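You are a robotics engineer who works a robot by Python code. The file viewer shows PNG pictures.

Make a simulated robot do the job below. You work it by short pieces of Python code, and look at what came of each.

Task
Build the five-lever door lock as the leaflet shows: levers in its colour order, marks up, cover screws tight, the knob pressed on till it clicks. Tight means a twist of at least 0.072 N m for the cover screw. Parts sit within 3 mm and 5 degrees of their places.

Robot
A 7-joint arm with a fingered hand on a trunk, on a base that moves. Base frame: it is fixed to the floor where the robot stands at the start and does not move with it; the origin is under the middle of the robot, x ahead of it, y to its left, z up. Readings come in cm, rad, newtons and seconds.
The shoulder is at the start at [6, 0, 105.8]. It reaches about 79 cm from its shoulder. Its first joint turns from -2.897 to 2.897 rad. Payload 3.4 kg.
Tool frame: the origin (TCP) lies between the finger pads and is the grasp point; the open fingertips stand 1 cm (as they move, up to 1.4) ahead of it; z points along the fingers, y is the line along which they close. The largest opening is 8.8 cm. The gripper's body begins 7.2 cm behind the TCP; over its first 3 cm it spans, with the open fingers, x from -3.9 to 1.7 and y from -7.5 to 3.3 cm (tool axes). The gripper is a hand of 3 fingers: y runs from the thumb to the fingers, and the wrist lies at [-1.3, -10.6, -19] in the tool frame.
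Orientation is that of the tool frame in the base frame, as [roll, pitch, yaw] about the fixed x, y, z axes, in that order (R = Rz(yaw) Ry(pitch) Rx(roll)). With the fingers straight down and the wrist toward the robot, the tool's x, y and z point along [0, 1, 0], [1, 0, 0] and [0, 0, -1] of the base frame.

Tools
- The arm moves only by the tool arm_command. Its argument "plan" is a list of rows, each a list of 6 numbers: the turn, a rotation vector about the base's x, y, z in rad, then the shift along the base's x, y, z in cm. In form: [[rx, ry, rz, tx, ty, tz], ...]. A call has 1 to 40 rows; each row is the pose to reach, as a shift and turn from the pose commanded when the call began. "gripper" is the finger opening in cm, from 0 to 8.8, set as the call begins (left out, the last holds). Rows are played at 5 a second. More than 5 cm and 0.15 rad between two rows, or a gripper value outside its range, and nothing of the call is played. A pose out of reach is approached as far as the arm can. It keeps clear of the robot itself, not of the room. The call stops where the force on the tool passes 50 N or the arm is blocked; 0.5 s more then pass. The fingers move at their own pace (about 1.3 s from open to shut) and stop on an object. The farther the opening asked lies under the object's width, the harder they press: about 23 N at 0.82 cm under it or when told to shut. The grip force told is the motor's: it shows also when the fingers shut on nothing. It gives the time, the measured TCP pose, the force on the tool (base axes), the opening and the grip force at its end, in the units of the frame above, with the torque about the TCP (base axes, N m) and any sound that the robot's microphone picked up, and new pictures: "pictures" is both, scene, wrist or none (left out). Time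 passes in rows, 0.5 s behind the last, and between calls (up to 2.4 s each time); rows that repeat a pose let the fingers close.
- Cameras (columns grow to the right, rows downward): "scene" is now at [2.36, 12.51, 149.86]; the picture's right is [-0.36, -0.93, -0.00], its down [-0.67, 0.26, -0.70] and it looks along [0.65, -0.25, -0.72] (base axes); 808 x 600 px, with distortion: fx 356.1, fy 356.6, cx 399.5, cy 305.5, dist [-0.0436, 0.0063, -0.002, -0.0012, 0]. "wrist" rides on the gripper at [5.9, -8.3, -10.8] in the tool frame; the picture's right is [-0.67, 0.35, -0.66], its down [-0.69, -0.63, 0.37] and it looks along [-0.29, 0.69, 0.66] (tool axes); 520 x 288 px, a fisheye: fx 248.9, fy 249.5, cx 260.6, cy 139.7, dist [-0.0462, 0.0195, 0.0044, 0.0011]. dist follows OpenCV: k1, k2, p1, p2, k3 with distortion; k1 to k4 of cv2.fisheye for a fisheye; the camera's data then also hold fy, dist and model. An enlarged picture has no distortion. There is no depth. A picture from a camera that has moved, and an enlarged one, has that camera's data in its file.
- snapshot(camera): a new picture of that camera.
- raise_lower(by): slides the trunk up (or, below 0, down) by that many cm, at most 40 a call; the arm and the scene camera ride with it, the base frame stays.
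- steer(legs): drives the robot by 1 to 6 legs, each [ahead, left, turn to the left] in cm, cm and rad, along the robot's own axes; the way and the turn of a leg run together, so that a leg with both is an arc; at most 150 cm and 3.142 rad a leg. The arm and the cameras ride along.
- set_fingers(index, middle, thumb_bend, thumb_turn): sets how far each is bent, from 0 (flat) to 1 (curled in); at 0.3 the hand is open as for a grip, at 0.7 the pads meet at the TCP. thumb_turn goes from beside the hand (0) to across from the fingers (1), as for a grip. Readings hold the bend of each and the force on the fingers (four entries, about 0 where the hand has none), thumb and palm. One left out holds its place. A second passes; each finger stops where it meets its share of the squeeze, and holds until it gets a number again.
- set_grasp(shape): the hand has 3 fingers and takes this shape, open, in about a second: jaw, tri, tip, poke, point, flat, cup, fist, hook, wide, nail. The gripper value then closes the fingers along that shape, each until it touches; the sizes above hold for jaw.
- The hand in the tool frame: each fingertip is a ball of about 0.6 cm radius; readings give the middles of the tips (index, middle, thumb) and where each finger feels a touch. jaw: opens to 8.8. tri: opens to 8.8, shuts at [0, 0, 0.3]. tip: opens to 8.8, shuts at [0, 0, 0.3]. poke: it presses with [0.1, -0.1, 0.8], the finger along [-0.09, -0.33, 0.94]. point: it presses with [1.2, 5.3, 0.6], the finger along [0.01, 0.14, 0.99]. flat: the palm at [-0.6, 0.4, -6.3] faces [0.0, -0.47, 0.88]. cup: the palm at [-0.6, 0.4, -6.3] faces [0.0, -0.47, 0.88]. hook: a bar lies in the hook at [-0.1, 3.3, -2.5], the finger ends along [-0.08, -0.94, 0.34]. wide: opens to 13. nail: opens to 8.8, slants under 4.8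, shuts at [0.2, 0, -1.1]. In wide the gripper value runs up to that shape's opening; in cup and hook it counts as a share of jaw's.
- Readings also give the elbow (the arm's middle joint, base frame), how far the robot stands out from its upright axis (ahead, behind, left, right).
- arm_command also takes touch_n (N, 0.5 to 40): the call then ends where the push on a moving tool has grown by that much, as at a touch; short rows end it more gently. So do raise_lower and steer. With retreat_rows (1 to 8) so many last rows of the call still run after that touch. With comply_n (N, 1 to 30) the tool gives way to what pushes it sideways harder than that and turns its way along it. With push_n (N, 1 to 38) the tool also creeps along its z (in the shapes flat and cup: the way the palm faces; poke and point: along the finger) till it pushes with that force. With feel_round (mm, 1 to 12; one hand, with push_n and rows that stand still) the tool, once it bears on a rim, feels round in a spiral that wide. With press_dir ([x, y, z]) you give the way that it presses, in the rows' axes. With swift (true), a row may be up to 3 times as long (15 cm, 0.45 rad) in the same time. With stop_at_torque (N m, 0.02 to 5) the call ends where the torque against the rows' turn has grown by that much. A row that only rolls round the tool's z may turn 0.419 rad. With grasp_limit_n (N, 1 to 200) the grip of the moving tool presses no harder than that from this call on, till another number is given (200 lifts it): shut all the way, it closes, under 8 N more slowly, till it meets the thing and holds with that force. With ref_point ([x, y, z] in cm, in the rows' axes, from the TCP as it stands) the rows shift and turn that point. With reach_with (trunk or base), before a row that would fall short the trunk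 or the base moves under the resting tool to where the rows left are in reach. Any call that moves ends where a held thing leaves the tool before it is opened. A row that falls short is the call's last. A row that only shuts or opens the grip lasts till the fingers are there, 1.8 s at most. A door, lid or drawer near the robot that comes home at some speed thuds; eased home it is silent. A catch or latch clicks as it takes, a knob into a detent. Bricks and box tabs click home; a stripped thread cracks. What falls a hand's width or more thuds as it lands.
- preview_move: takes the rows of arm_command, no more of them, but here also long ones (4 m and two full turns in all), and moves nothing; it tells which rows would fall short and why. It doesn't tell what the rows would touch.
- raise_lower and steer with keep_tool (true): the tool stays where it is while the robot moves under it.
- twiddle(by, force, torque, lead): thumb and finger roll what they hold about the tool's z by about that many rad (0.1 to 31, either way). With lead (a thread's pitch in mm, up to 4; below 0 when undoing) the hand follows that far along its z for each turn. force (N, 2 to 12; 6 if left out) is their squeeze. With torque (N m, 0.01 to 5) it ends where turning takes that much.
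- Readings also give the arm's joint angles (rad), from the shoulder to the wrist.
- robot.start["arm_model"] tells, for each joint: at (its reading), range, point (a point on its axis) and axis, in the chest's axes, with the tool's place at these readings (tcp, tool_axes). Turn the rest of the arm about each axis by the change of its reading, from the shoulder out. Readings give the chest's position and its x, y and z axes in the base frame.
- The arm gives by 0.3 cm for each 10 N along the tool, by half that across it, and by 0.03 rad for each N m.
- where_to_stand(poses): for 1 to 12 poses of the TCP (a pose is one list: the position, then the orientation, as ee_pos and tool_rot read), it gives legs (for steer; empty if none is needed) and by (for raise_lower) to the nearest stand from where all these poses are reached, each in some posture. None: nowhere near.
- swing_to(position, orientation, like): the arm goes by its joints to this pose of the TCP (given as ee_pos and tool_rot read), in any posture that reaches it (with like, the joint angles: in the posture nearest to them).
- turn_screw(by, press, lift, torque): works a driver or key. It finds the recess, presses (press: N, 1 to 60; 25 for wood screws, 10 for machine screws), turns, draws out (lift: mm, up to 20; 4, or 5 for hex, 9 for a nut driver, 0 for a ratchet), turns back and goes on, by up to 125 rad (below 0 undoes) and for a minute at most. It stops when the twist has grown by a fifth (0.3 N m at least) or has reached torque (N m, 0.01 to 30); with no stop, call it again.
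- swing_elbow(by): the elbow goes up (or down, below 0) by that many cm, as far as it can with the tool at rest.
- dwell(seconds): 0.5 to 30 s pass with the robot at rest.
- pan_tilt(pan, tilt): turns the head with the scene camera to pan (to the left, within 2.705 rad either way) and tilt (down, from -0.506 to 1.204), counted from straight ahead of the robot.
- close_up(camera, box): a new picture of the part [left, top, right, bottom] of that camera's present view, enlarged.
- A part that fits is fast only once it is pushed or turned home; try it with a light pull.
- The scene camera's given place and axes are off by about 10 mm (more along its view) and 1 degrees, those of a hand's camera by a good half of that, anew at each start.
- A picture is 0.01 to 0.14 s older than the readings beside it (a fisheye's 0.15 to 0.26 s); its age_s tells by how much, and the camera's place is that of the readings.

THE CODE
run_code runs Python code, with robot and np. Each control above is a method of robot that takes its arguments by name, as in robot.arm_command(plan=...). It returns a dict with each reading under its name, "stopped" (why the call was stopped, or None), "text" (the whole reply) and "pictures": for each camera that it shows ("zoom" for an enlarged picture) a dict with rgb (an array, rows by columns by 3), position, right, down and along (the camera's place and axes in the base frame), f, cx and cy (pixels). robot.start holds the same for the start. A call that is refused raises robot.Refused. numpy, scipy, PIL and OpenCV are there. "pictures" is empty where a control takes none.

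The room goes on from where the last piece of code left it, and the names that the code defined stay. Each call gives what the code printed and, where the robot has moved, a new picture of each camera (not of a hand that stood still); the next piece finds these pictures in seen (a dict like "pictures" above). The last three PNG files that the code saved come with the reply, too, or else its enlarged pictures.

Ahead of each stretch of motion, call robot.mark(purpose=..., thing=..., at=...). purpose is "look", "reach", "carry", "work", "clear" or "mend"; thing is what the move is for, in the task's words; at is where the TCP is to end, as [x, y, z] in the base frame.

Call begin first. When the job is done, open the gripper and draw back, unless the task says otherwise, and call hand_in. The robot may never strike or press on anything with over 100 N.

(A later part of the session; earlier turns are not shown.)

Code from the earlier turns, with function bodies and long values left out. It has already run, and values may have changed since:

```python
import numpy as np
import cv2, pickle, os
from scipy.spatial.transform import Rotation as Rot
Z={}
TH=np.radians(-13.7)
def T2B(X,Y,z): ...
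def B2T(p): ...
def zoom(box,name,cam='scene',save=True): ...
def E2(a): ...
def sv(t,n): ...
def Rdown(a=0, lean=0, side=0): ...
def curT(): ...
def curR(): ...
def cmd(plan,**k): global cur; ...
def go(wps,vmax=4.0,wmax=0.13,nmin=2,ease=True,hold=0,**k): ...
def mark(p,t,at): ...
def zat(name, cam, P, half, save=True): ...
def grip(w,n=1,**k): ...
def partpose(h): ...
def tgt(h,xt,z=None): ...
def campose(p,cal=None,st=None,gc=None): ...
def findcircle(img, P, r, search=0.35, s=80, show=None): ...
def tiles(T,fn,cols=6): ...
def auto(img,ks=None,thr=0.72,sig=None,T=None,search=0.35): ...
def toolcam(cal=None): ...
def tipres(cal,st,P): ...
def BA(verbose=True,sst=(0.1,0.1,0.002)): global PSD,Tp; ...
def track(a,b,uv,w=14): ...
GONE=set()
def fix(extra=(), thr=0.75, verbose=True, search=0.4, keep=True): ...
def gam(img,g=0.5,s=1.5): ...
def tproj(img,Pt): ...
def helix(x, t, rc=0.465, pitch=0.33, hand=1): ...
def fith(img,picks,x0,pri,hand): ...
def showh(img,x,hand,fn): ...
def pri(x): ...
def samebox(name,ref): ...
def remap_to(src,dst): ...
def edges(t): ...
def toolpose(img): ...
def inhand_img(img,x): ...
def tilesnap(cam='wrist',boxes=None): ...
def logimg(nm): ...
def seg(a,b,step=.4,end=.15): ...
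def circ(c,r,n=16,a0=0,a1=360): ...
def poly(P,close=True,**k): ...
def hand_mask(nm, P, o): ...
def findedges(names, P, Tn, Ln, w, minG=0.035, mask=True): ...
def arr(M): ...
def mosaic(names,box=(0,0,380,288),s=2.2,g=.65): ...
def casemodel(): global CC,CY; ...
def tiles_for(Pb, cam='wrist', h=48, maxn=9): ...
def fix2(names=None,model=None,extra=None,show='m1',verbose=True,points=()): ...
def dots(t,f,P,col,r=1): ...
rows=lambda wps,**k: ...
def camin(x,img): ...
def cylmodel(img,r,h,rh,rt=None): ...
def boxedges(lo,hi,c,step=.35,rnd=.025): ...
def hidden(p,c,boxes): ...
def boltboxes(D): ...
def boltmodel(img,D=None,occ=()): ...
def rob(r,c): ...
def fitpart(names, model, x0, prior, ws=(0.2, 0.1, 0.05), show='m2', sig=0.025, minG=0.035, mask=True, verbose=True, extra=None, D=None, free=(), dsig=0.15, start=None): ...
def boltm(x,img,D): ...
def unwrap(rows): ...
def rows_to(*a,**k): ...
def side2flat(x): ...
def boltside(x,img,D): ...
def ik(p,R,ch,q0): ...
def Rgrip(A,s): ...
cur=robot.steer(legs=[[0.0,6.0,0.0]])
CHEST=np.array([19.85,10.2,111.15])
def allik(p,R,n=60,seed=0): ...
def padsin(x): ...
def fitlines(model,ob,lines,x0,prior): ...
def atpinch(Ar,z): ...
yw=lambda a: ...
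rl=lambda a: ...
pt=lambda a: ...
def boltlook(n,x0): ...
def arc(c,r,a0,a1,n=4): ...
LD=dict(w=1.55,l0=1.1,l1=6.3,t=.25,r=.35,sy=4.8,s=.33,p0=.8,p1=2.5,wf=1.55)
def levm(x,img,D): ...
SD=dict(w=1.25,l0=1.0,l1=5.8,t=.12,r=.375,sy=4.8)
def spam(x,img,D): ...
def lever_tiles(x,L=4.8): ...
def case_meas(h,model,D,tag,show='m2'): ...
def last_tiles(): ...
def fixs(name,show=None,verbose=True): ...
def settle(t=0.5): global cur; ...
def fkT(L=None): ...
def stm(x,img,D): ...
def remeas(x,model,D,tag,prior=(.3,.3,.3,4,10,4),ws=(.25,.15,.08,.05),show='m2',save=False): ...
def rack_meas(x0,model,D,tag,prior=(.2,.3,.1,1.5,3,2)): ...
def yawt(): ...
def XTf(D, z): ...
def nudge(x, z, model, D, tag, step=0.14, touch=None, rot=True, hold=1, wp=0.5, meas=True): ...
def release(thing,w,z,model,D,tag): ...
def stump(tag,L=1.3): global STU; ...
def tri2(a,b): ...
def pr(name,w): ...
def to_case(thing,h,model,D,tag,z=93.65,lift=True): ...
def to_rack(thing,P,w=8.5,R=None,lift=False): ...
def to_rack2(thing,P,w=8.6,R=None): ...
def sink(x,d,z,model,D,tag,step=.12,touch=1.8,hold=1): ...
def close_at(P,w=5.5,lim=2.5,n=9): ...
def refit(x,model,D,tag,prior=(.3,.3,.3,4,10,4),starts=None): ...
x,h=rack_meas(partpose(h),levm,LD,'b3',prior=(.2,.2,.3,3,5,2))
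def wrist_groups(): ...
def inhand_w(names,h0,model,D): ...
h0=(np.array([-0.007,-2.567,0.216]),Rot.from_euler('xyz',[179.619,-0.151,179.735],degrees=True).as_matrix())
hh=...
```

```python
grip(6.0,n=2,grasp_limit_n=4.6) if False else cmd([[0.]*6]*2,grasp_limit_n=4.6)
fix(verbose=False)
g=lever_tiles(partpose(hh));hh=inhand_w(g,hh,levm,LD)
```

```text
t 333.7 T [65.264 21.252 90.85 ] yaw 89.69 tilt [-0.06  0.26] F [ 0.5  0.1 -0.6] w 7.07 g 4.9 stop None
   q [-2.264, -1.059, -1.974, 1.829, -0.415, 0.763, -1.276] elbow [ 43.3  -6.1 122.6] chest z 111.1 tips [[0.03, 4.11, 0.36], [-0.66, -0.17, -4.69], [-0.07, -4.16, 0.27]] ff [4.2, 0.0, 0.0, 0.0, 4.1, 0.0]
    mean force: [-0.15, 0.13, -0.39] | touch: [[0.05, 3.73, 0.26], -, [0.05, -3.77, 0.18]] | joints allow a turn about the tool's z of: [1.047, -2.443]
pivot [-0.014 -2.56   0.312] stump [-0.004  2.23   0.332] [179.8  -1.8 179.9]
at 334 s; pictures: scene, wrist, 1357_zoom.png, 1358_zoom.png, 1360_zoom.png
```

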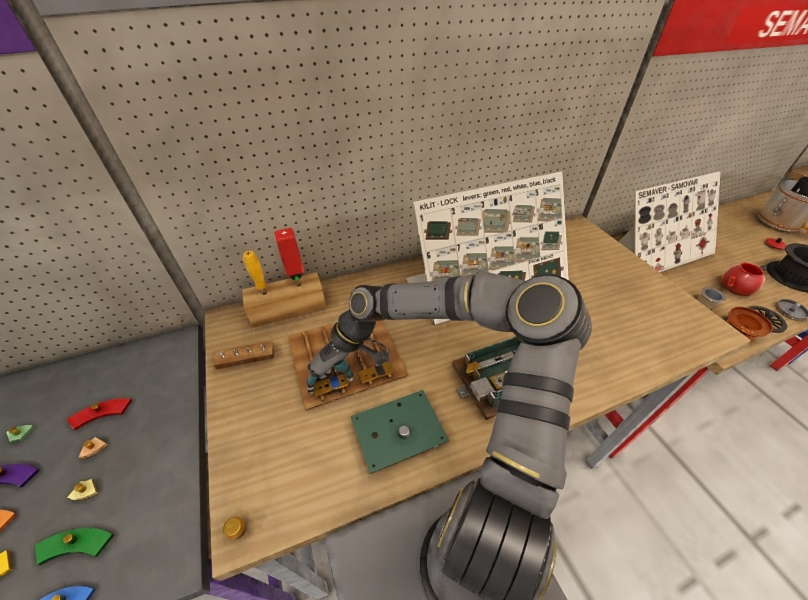

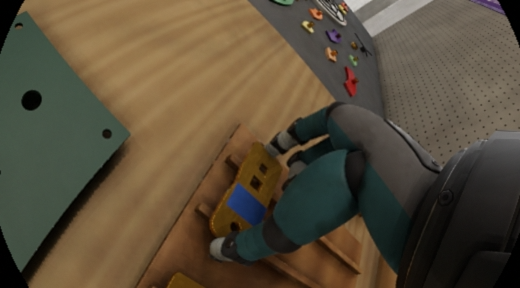

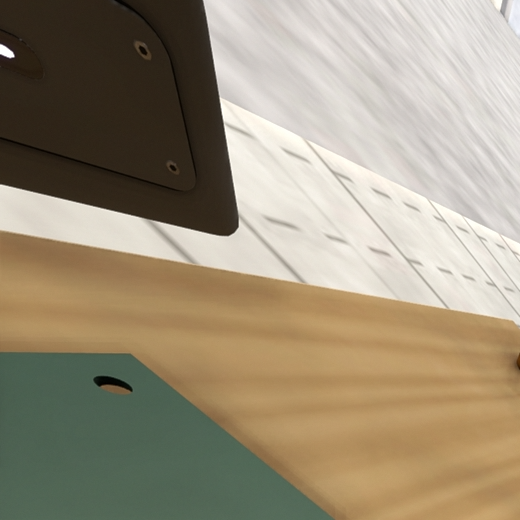

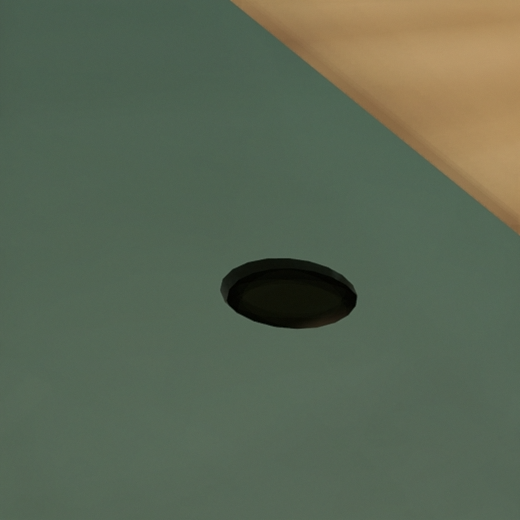

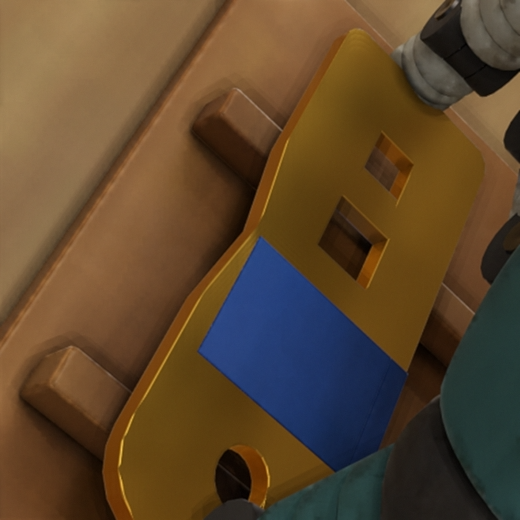

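```python
mark('mend','blue lever',(65.2,21.35,89.42))
print(curT())
dz=curT()[2]-89.40
cmd([[0,0,0,0,0,-float(dz*s)] for s in(.3,.6,.8,.92,1,1,1)],touch_n=14)
fix();g=lever_tiles(np.array([65.2,18.78,89.35,0,0,0]));hh=inhand_w(g,(hh[0]*[1,1,0]+[0,0,.12],hh[1]),levm,LD)
```

```text
[65.16  21.315 90.853]
t 335.3 T [65.14  21.335 89.46 ] yaw 89.69 tilt [0.06 0.26] F [ 0.5 -0.8  3.4] w 7.08 g 4.6 stop None
   q [-2.281, -1.087, -2.0, 1.822, -0.435, 0.74, -1.283] elbow [ 43.8  -6.1 122. ] chest z 111.1 tips [[0.03, 4.11, 0.36], [-0.66, -0.17, -4.69], [-0.07, -4.16, 0.27]] ff [4.1, 0.0, 0.0, 0.0, 4.6, 0.0]
    mean force: [0.21, -0.58, 3.01] | touch: [[-0.02, 3.77, 0.12], -, [-0.01, -3.68, 0.02]] | joints allow a turn about the tool's z of: [1.047, -2.443]
fix [('cBL', 0.3), ('cFL', 0.2), ('cbig', 0.3)] T [65.211 21.36  89.529] read [65.14  21.335 89.46 ] yaw 89.67 sd [0.02 0.02 0.03]
pivot [-0.021 -2.572  0.127] stump [-0.009  2.218  0.161] [179.6  -0.8 179.9]
at 335 s; pictures: scene, wrist, 1365_zoom.png, 1366_zoom.png, 1368_zoom.png
```

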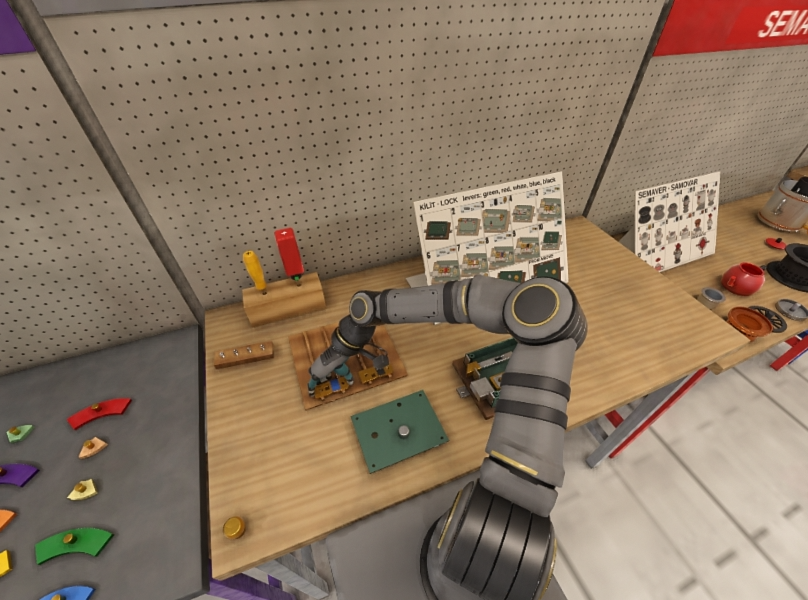

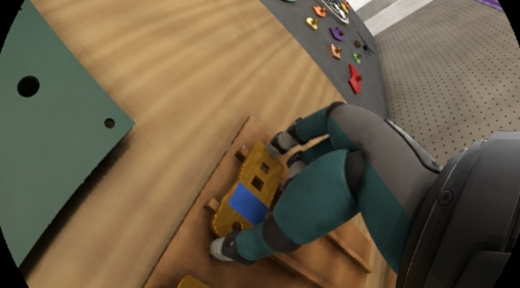

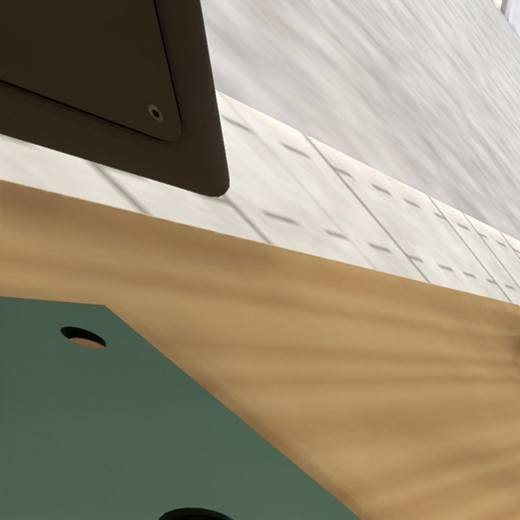

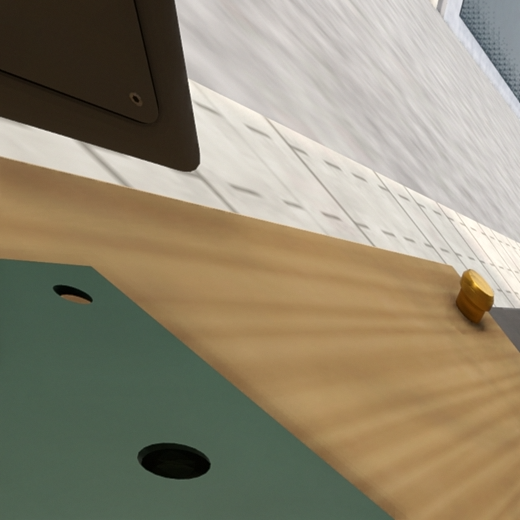

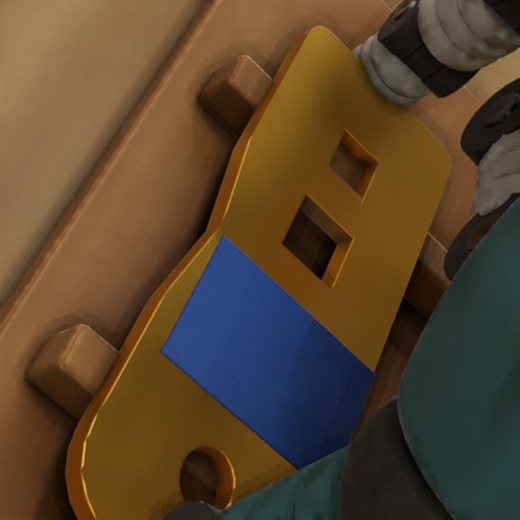

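```python
mark('carry','blue lever',(52.4,-13.9,92.45))
go([(curT()+[0,0,1.4],None)],vmax=0.7,hold=3,grasp_limit_n=5.6)
fix(verbose=False);g=lever_tiles(partpose(hh));hh=inhand_w(g,hh,levm,LD)
```

```text
t 336.6 T [65.073 21.442 90.79 ] yaw 89.69 tilt [-0.06  0.26] F [ 0.  -1.  -0.3] w 7.07 g 5.8 stop None
   q [-2.271, -1.052, -1.986, 1.829, -0.4, 0.756, -1.288] elbow [ 43.4  -6.  123. ] chest z 111.13 tips [[-0.04, 3.95, 0.27], [-0.77, -0.15, -4.83], [-0.07, -4.16, 0.27]] ff [5.1, 0.0, 0.0, 0.0, 5.2, 0.0]
    mean force: [0.06, 0.52, -0.67] | touch: [[0.02, 3.72, 0.19], -, [0.01, -3.68, 0.0]] | joints allow a turn about the tool's z of: [1.047, -2.443]
pivot [-0.028 -2.588  0.261] stump [-0.027  2.202  0.293] [179.6  -0.4 180. ]
at 337 s; pictures: scene, wrist, 1373_zoom.png, 1374_zoom.png, 1376_zoom.png
```

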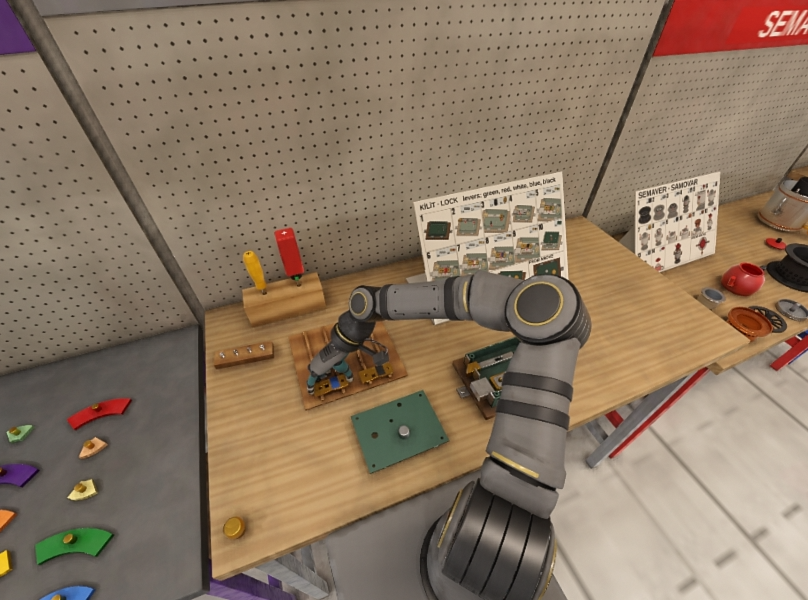

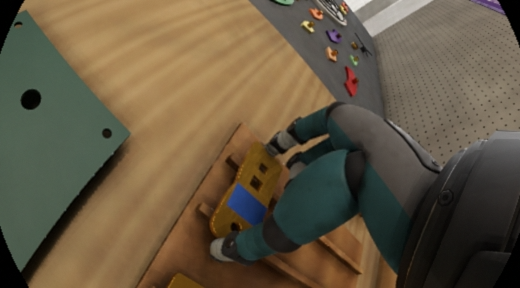

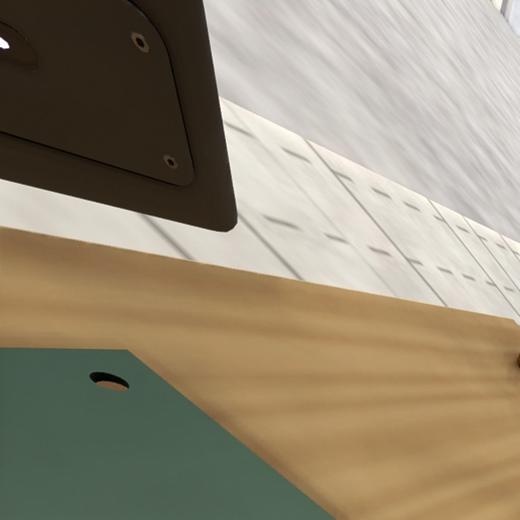

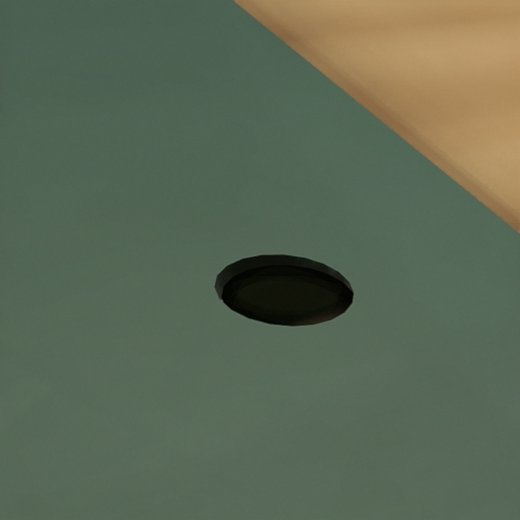

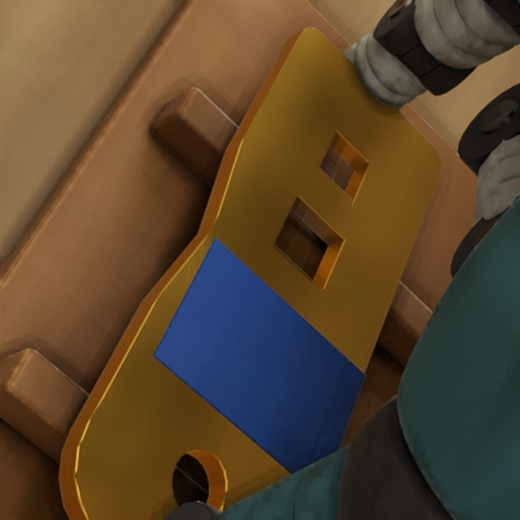

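```python
settle(0.7)
fix(verbose=False);g=lever_tiles(partpose(hh));hh=inhand_w(g,hh,levm,LD)
sv(Z[g[0]]['rgb'],'m1')
```

```text
t 337.3 T [65.078 21.422 90.79 ] yaw 89.69 tilt [-0.06  0.26] F [ 0.3  0.1 -0.5] w 7.07 g 5.9 stop None
   q [-2.271, -1.052, -1.986, 1.829, -0.4, 0.756, -1.288] elbow [ 43.4  -6.  123. ] chest z 111.13 tips [[-0.04, 3.95, 0.27], [-0.77, -0.15, -4.83], [-0.07, -4.16, 0.27]] ff [5.2, 0.0, 0.0, 0.0, 5.2, 0.0]
    mean force: [0.08, -0.29, 0.07] | touch: [[0.0, 3.66, 0.18], -, [0.0, -3.65, 0.08]]
pivot [-0.023 -2.575  0.272] stump [0.022 2.214 0.317] [179.5  -1.5 179.5]
at 337 s; pictures: scene, wrist, m1.png
```

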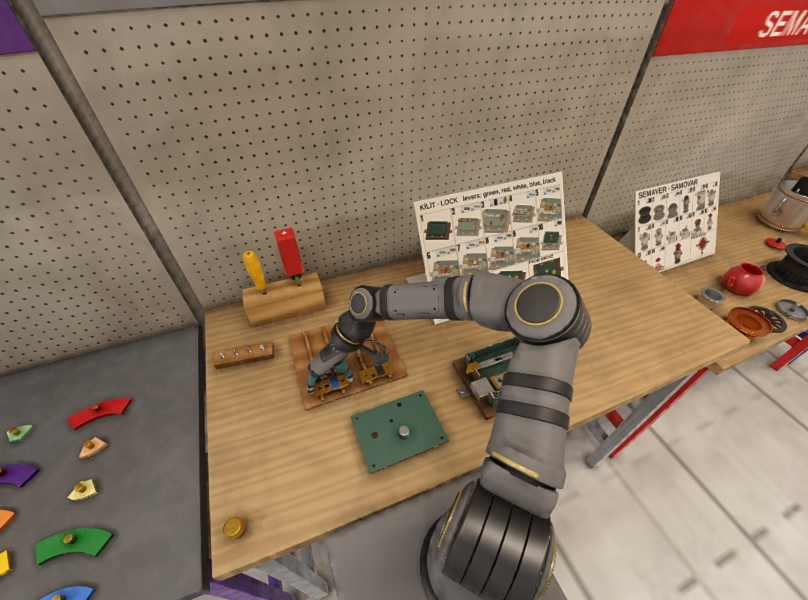

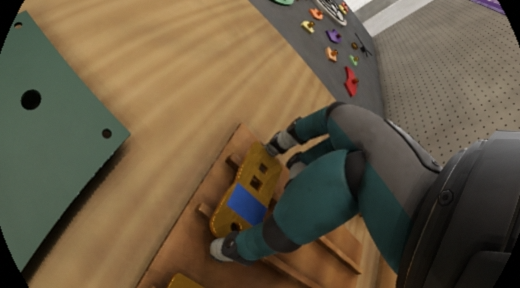

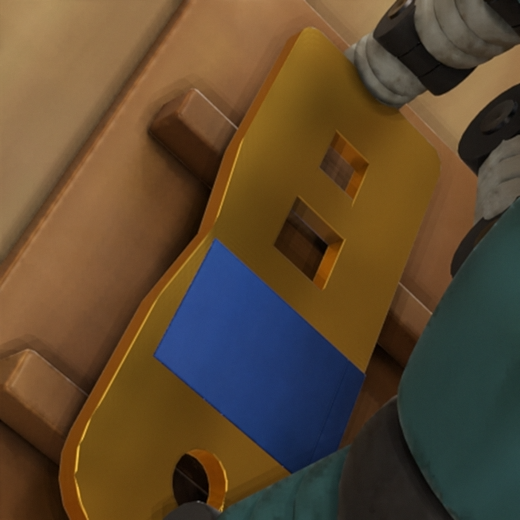

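```python
def creep(a,b,pts,hw=28):
    A=cv2.cvtColor(Z[a]['rgb'],cv2.COLOR_RGB2GRAY).astype(np.float32);B=cv2.cvtColor(Z[b]['rgb'],cv2.COLOR_RGB2GRAY).astype(np.float32);out=[]
    for u,v in pts:
        M=np.eye(2,3,dtype=np.float32);M[:,2]=[u-hw,v-hw]
        _,M=cv2.findTransformECC(A[v-hw:v+hw,u-hw:u+hw],B,M,cv2.MOTION_TRANSLATION,(3,100,1e-6),None,3);out.append((M[:,2]-[u-hw,v-hw]).round(2))
    return out
G=wrist_groups();print(G[-2],G[-1],Z[G[-1][0]]['f'])
print(creep(G[-2][0],G[-1][0],[(200,478),(345,168),(310,240),(160,355)]))
```

```text
['t227_0'] ['t229_0'] 1251.1
[array([-0.07,  0.09]), array([-0.01, -0.03]), array([-0.11,  0.23]), array([0.06, 0.05])]
at 337 s; pictures: none, as the robot has not moved
```

```python
x=to_case('blue lever',hh,levm,LD,'b4',lift=False,z=93.62)
```

```text
t 341.5 T [ 52.43  -14.011  93.92 ] yaw 89.97 tilt [1.49 0.84] F [ 0.1 -0.4 -0.5] w 7.08 g 5.8 stop None
   q [-1.417, -1.112, -1.923, 1.625, -0.456, 1.443, -2.005] elbow [ 25.2 -13.9 121.7] chest z 111.15 tips [[-0.04, 3.95, 0.27], [-0.77, -0.15, -4.83], [-0.07, -4.16, 0.27]] ff [5.0, 0.0, 0.1, 0.0, 5.0, 0.1]
    mean force: [0.34, 0.58, -0.66] | touch: [[-0.03, 3.68, 0.26], -, [-0.05, -3.71, 0.22]] | joints allow a turn about the tool's z of: [2.269, -1.571]
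fix2 n 88 inl 84 rms 0.016 T [ 52.511 -13.951  93.844] read [ 52.43  -14.011  93.92 ] yaw 90.02 g [-0.03  0.02 -0.01] [-0.    0.09 -0.08]
fixs n 189 inl 182 rms 0.009 g [ 0.    0.03 -0.01] [ 0.05 -0.01 -0.  ]
part [ 52.492 -16.592  93.609   0.075   1.323   0.169] sd [0.01 0.   0.01 0.15 0.33 0.13] n 137 inl 128 rms 0.014 {}
stump hole [ 52.479 -11.802  93.615] err piv [ 0.085 -0.073] err stump [ 0.119 -0.147] fk [ 52.498 -13.95   93.918]
at 341 s; pictures: scene, wrist, m2.png
```

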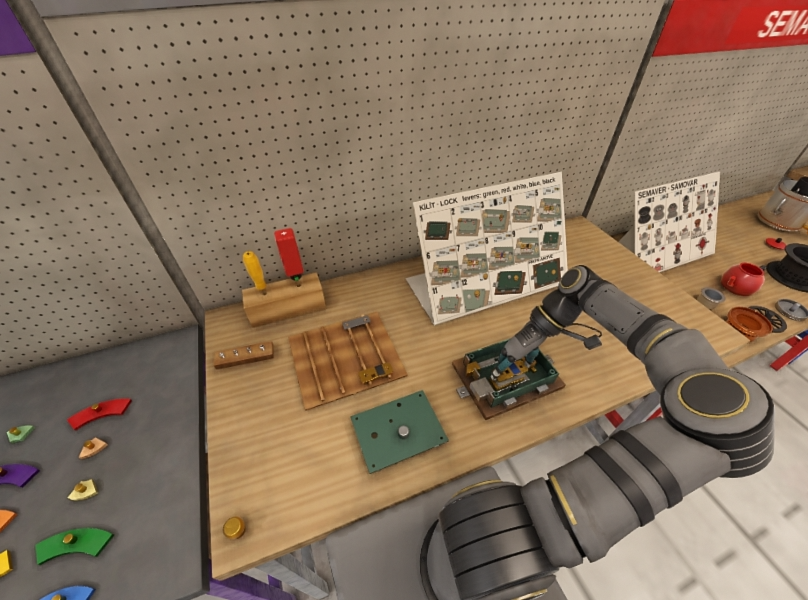

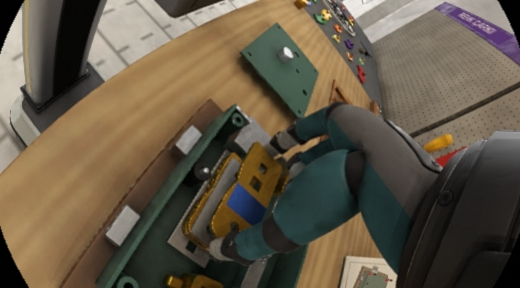

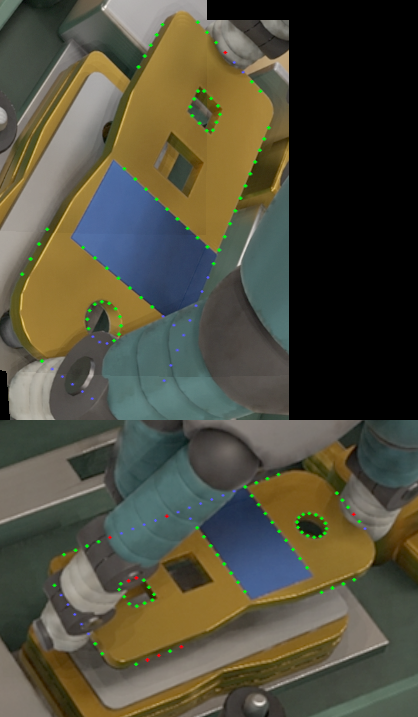

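```python
def sink(x,d,z,model,D,tag,step=.12,touch=1.8,hold=1,pre=0):
    dz=z-x[2];n=max(2,int(np.ceil(abs(dz)/step)));db=T2B(d[0],d[1],0)
    plan=[[0.,0.,0.,float(db[0]),float(db[1]),float(dz*(i+.3)/(n+.3))] for i in range(n+1)];plan=[plan[0][:5]+[0.]]*pre+plan+[plan[-1]]*hold
    f0=fkT();cmd(plan,touch_n=touch)
    if cur['stopped']: settle()
    df=fkT()-f0;print('asked',np.r_[d,dz].round(3),'fk',df)
    return remeas(x+np.r_[df,0,0,0],model,D,tag)
x=sink(x,(-0.09,0.105),92.85,levm,LD,'b5',step=.12,pre=1,hold=2)
```

```text
t 344.4 T [ 52.387 -13.878  93.1  ] yaw 89.97 tilt [1.49 0.72] F [-0.5 -1.  -0.7] w 7.08 g 5.5 stop None
   q [-1.417, -1.122, -1.934, 1.637, -0.468, 1.424, -2.005] elbow [ 25.4 -14.2 121.6] chest z 111.15 tips [[-0.02, 4.03, 0.43], [-0.77, -0.15, -4.83], [-0.07, -4.16, 0.27]] ff [4.4, 0.1, 0.0, 0.0, 5.8, 0.1]
    mean force: [-0.33, -0.89, -0.19] | touch: [[-0.03, 3.64, 0.21], -, [0.0, -3.74, 0.09]] | joints allow a turn about the tool's z of: [2.269, -1.571]
asked [-0.09   0.105 -0.759] fk [-0.106  0.14  -0.815]
fix2 n 73 inl 73 rms 0.011 T [ 52.412 -13.82   93.141] read [ 52.387 -13.878  93.1  ] yaw 89.96 g [ 0.01  0.01 -0.09] [-0.1   0.    0.05]
fixs n 193 inl 189 rms 0.009 g [ 0.01  0.02 -0.01] [ 0.05 -0.01  0.01]
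part [ 52.428 -16.454  92.847   0.127   1.316   0.405] sd [0.01 0.   0.01 0.15 0.32 0.13] n 140 inl 131 rms 0.015 {}
stump hole [ 52.395 -11.664  92.858] err piv [0.021 0.065] err stump [ 0.035 -0.009] fk [ 52.392 -13.809  93.103]
at 344 s; pictures: scene, wrist, m2.png
```

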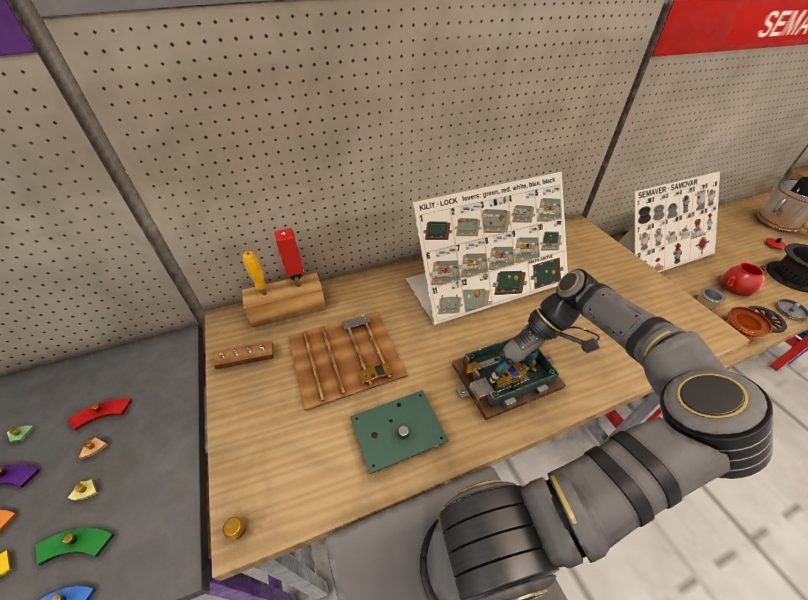

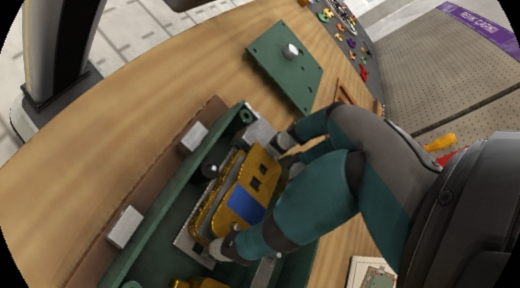

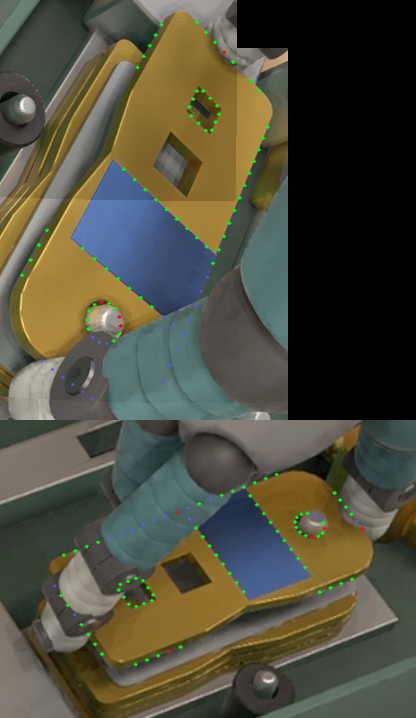

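```python
x=sink(x,(-0.02,-0.04),92.25,levm,LD,'b6',step=.12,touch=2.0,hold=1)
zoom([225,135,305,215],'b6_w','wrist')
```

```text
t 345.9 T [ 52.301 -13.734  92.54 ] yaw 89.97 tilt [1.49 0.72] F [ 0.2 -2.1 -1. ] w 7.09 g 6.2 stop None
   q [-1.417, -1.131, -1.941, 1.642, -0.476, 1.412, -2.007] elbow [ 25.  -14.2 121.2] chest z 111.15 tips [[-0.02, 4.03, 0.43], [-0.77, -0.15, -4.83], [-0.07, -4.16, 0.27]] ff [4.4, 0.0, 0.1, 0.1, 6.1, 0.1]
    touch: [[0.01, 3.53, 0.22], -, [0.06, -3.7, 0.12]] | joints allow a turn about the tool's z of: [2.443, -1.571]
asked [-0.02  -0.04  -0.597] fk [-0.035  0.047 -0.547]
fix2 n 105 inl 105 rms 0.012 T [ 52.347 -13.781  92.672] read [ 52.301 -13.734  92.54 ] yaw 89.99 g [-0.   -0.01 -0.01] [-0.03  0.08  0.13]
fixs n 187 inl 184 rms 0.008 g [ 0.02  0.03 -0.  ] [ 0.04 -0.02  0.01]
part [ 52.39  -16.42   92.332   0.247  -0.616   0.343] sd [0.01 0.   0.01 0.14 0.35 0.12] n 131 inl 121 rms 0.013 {}
stump hole [ 52.361 -11.63   92.353] err piv [-0.017  0.099] err stump [0.001 0.025] fk [ 52.357 -13.762  92.556]
at 346 s; pictures: scene, wrist, m2.png, b6_w.png
```

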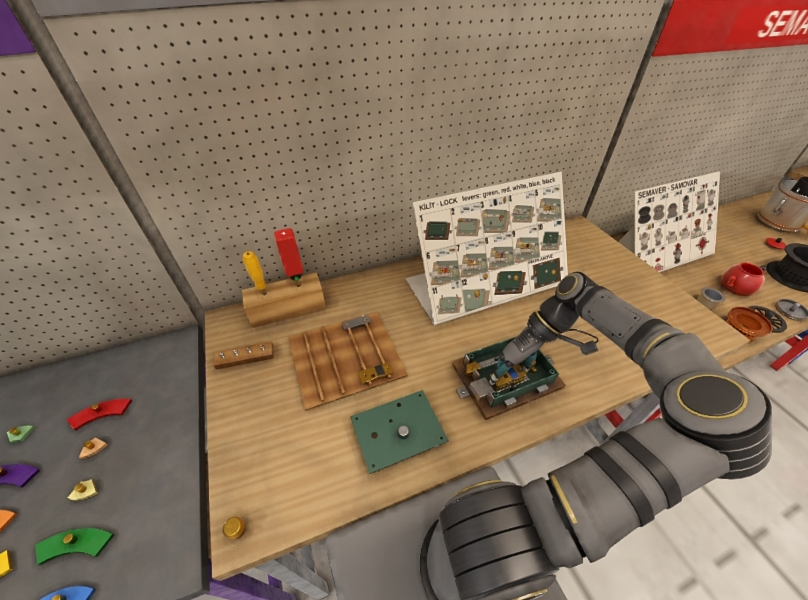

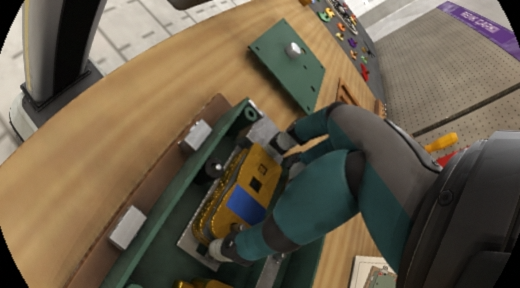

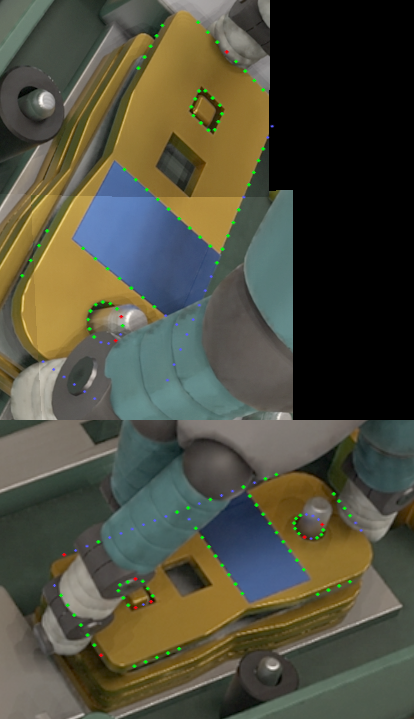

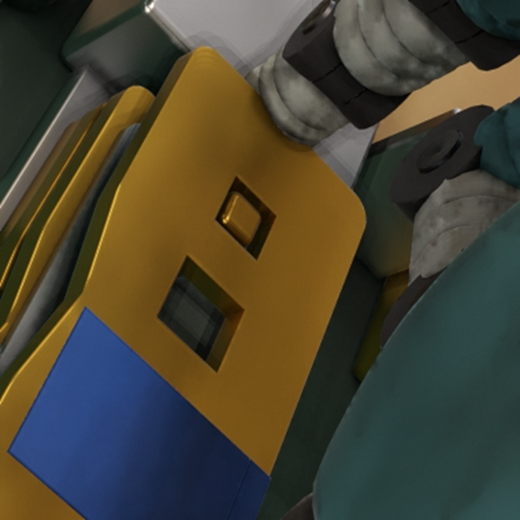

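```python
xb=release('blue lever',8.5,91.55,levm,LD,'b7')
zoom([190,130,310,288],'b7_w','wrist')
print(stump('st8',L=0.5))
for sd in(0,-5,-10):
    R=Rdown(90,0,sd);P=np.array([81.22,10.85,89.5]);c=curT()
    pr('S4 %d'%sd,[(c+[0,0,2.2],curR()),(np.r_[c[:2]+[1.0,2.0],96.5],curR()),(P+[-2,-3,5.0],R),(P+[0,0,2.4],R),(P+[0,0,-0.2],R)])
    q,e=ik(P,R,CHEST,np.array([-2.473,-1.386,-1.991,0.984,-0.499,1.251,-1.539]));print(q.round(2),e)
```

```text
t 351.3 T [ 52.289 -13.685  92.53 ] yaw 89.97 tilt [1.49 0.72] F [0.3 0.8 0.4] w 7.91 g 0.1 stop None
   q [-1.417, -1.131, -1.941, 1.642, -0.476, 1.412, -2.007] elbow [ 25.  -14.2 121.2] chest z 111.15 tips [[0.01, 4.67, 0.27], [-0.7, -0.29, -3.96], [-0.01, -4.91, 0.06]] ff [0.1, 0.0, 0.0, 0.1, 0.0, 0.0]
    mean force: [0.0, -0.23, -0.04] | joints allow a turn about the tool's z of: [2.443, -1.571]
fix2 n 74 inl 74 rms 0.012 T [ 52.329 -13.73   92.553] read [ 52.289 -13.685  92.53 ] yaw 89.97 g [-0.01  0.01 -0.04] [-0.04  0.08  0.02]
fixs n 190 inl 187 rms 0.008 g [ 0.01  0.03 -0.01] [ 0.05 -0.02  0.01]
part [ 52.347 -16.473  91.574   0.043  -0.179  -0.112] sd [0.01 0.   0.01 0.15 0.33 0.12] n 137 inl 130 rms 0.015 {}
stump hole [ 52.356 -11.683  91.577] err piv [-0.06   0.046] err stump [-0.004 -0.028] fk [ 52.357 -13.762  92.556]
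part [ 52.352 -11.642  92.62   -0.001  -0.001   0.02 ] sd [0.01 0.02 0.01 0.1  0.1  0.5 ] n 14 inl 14 rms 0.006 {}
[ 52.352 -11.642]
S4 0 every row is in reach
[-2.8  -1.42 -2.44  0.47 -0.06  1.42 -1.73] 0.1476070759158361
S4 -5 every row is in reach
[-2.67 -1.35 -2.31  0.73 -0.17  1.24 -1.74] 7.930212071727283e-05
S4 -10 every row is in reach
[-2.53 -1.35 -2.12  0.92 -0.36  1.11 -1.71] 1.4074647999962053e-05
at 351 s; pictures: scene, wrist, m2.png, b7_w.png, m1.png
```

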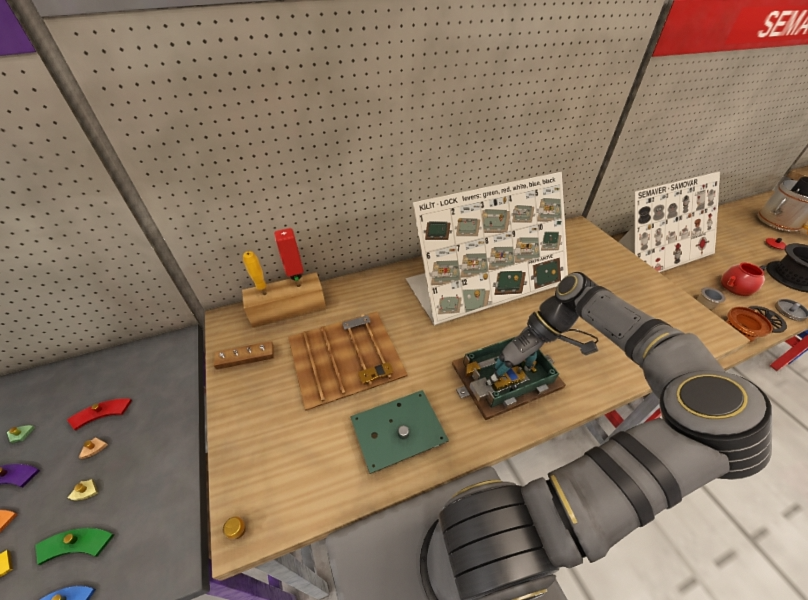

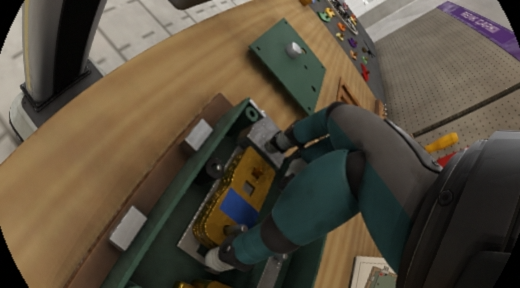

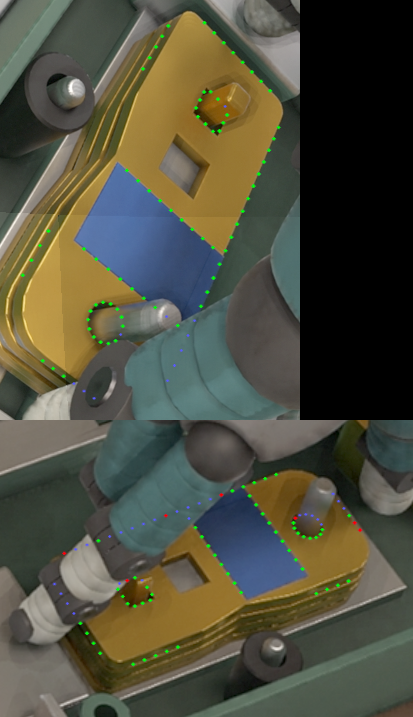

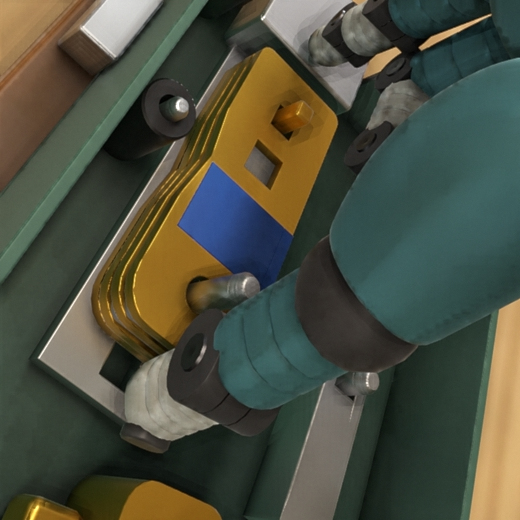

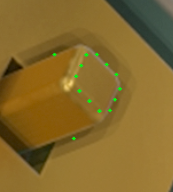

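```python
STU=np.array([52.355,-11.65])
R7=Rdown(90,0,-7)
to_rack('spacer',(81.19,10.86,89.52),w=8.5,R=R7)
zat('w1_s','scene',(81.2,11,89.5),27)
```

```text
t 355.5 T [81.302 10.813 89.55 ] yaw 90.14 tilt [ 6.97 -0.25] F [-0.  -0.7  0. ] w 7.91 g 0.0 stop None
   q [-2.567, -1.426, -1.995, 0.812, -0.51, 1.22, -1.635] elbow [ 49.4  -1.6 113.4] chest z 111.04 tips [[0.01, 4.67, 0.27], [-0.7, -0.29, -3.96], [-0.01, -4.91, 0.06]] ff [0.1, 0.0, 0.0, 0.0, 0.0, 0.0]
    mean force: [0.09, -0.08, 0.1] | joints allow a turn about the tool's z of: [1.047, -0.175]
fix [('Kp', 0.1), ('S4r', 0.2)] T [81.295 10.884 89.581] read [81.302 10.813 89.55 ] yaw 90.14 sd [0.02 0.02 0.02]
fk [81.241 10.806 89.668] tips [81.309 15.552 89.289] [81.321  5.974 89.547]
at 356 s; pictures: scene, wrist, w1_s.png
```

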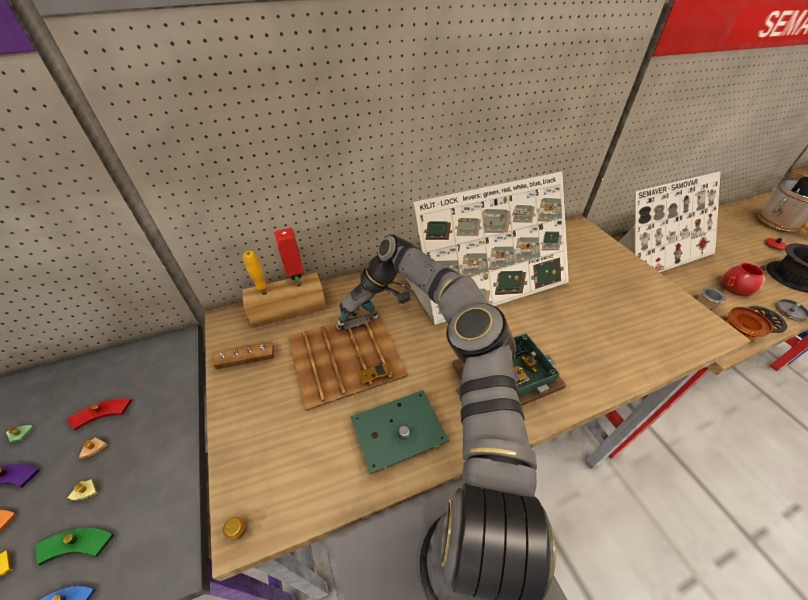

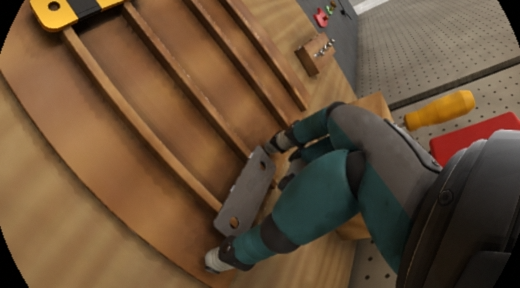

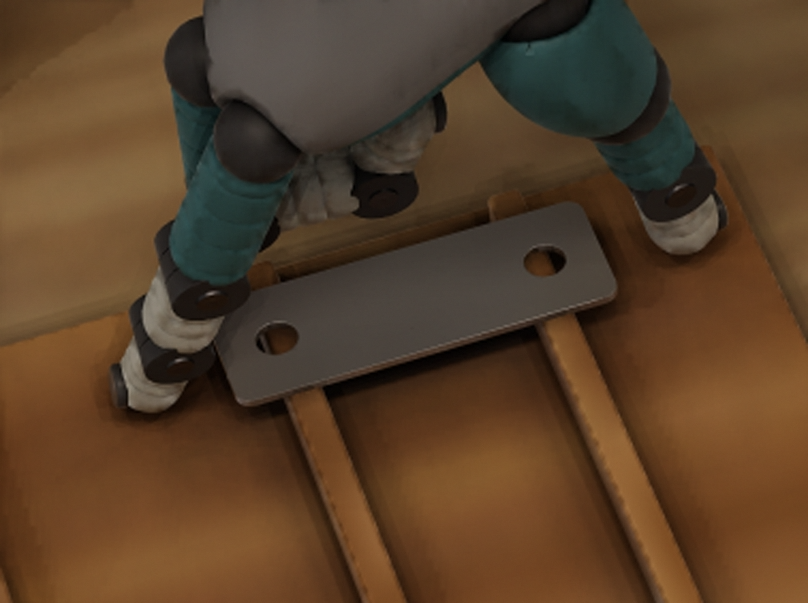

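```python
close_at((81.19,10.88,89.5),lim=2.4)
GONE.update(['S4l','S4r'])
x,h=rack_meas(np.array([81.21,8.55,89.33,0,0,0.2]),spam,SD,'w2',prior=(.2,.3,.05,2,2,2))
```

```text
t 357.4 T [81.03  10.788 89.51 ] yaw 90.14 tilt [ 6.97 -0.25] F [ 0.3 -0.1  0.6] w 6.37 g 2.4 stop None
   q [-2.555, -1.422, -1.993, 0.833, -0.511, 1.213, -1.634] elbow [ 49.2  -1.8 113.6] chest z 111.04 tips [[-0.02, 3.9, 0.36], [-0.67, -0.36, -4.26], [0.02, -3.69, 0.24]] ff [3.2, 0.1, 0.1, 0.0, 3.3, 0.0]
    mean force: [0.13, 0.1, -0.07] | touch: [[0.05, 3.56, 0.01], -, [0.01, -3.16, 0.19]] | joints allow a turn about the tool's z of: [1.047, -0.175]
part [81.172  8.607 89.298  1.12   0.567  0.119] sd [0.01 0.01 0.02 0.24 0.28 0.22] n 138 inl 102 rms 0.012 {}
T [81.132 10.753 89.609] inhand [ 0.003 -2.144  0.321] [-178.64    -7.517  179.973]
at 357 s; pictures: scene, wrist, w2_s.png, m2.png
```

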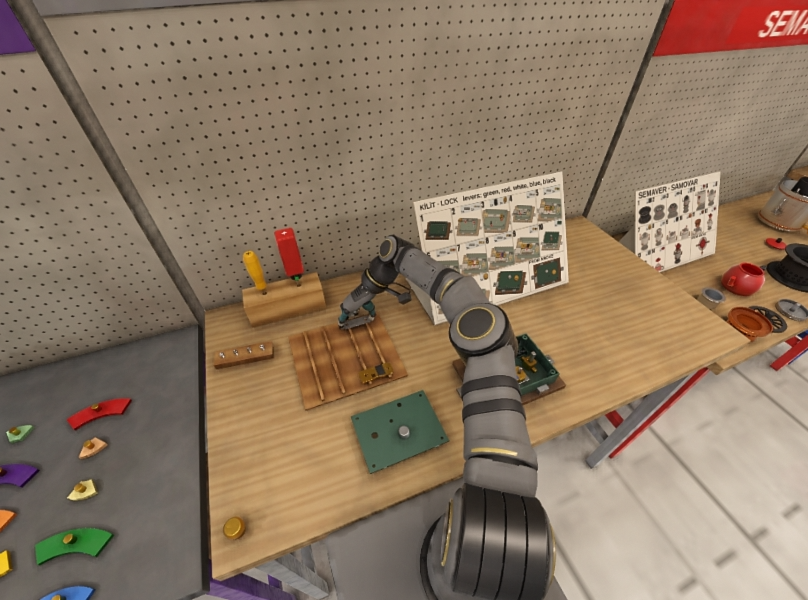

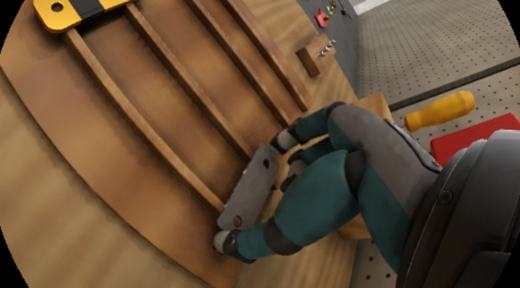

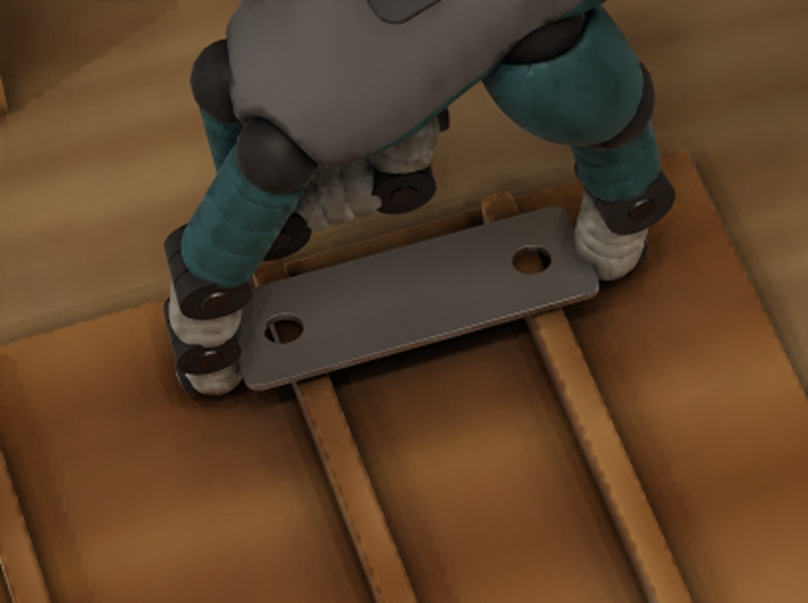

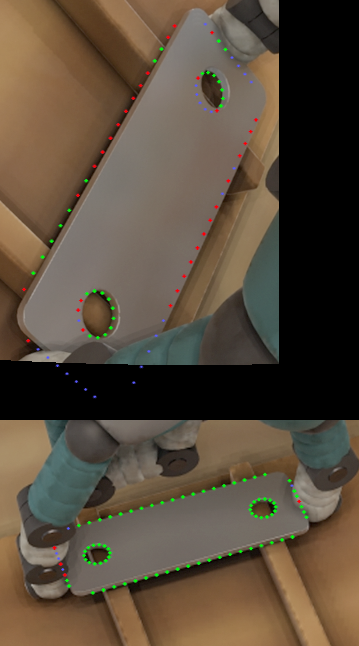

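```python
g=wrist_groups()[-1]
for z0 in(.1,.2):
    h0=(np.array([0.0,-2.17,z0]),h[1]);hh=inhand_w(g,h0,spam,SD)
print(fkT())
# earlier spacer holds for comparison
def inhand_w2(names,h0,model,D,show='m1'):
    e,R=toolpose(names[0]);x0=np.r_[B2T(e+R@h0[0]),Rot.from_matrix(E2(-TH)@R@h0[1]).as_euler('xyz',degrees=True)]
    y=fitpart(names,model,x0,[.06,.1,.3,3,3,1],D=D,ws=(.12,.08,.05),show=show);hh=inhand_img(names[0],y)
    print('pivot',hh[0].round(3),'stump',(hh[0]+hh[1]@[0,D['sy'],0]).round(3),Rot.from_matrix(hh[1]).as_euler('xyz',degrees=True).round(1));return hh
hh=inhand_w2(g,hh,spam,SD)
```

```text
pivot [ 0.017 -2.16   0.183] stump [0.031 2.613 0.02 ] [-178.    -8.1  179.6]
pivot [ 0.008 -2.153  0.199] stump [0.016 2.62  0.049] [-178.2   -7.9  179.7]
[81.049 10.789 89.661]
part [81.153  8.599 89.419  1.834  1.123  0.677] sd [0.04 0.04 0.06 0.37 0.5  0.26] n 69 inl 68 rms 0.007 {}
pivot [ 0.007 -2.153  0.199] stump [0.032 2.619 0.022] [-177.9   -8.1  179.4]
at 357 s; pictures: m1.png
```

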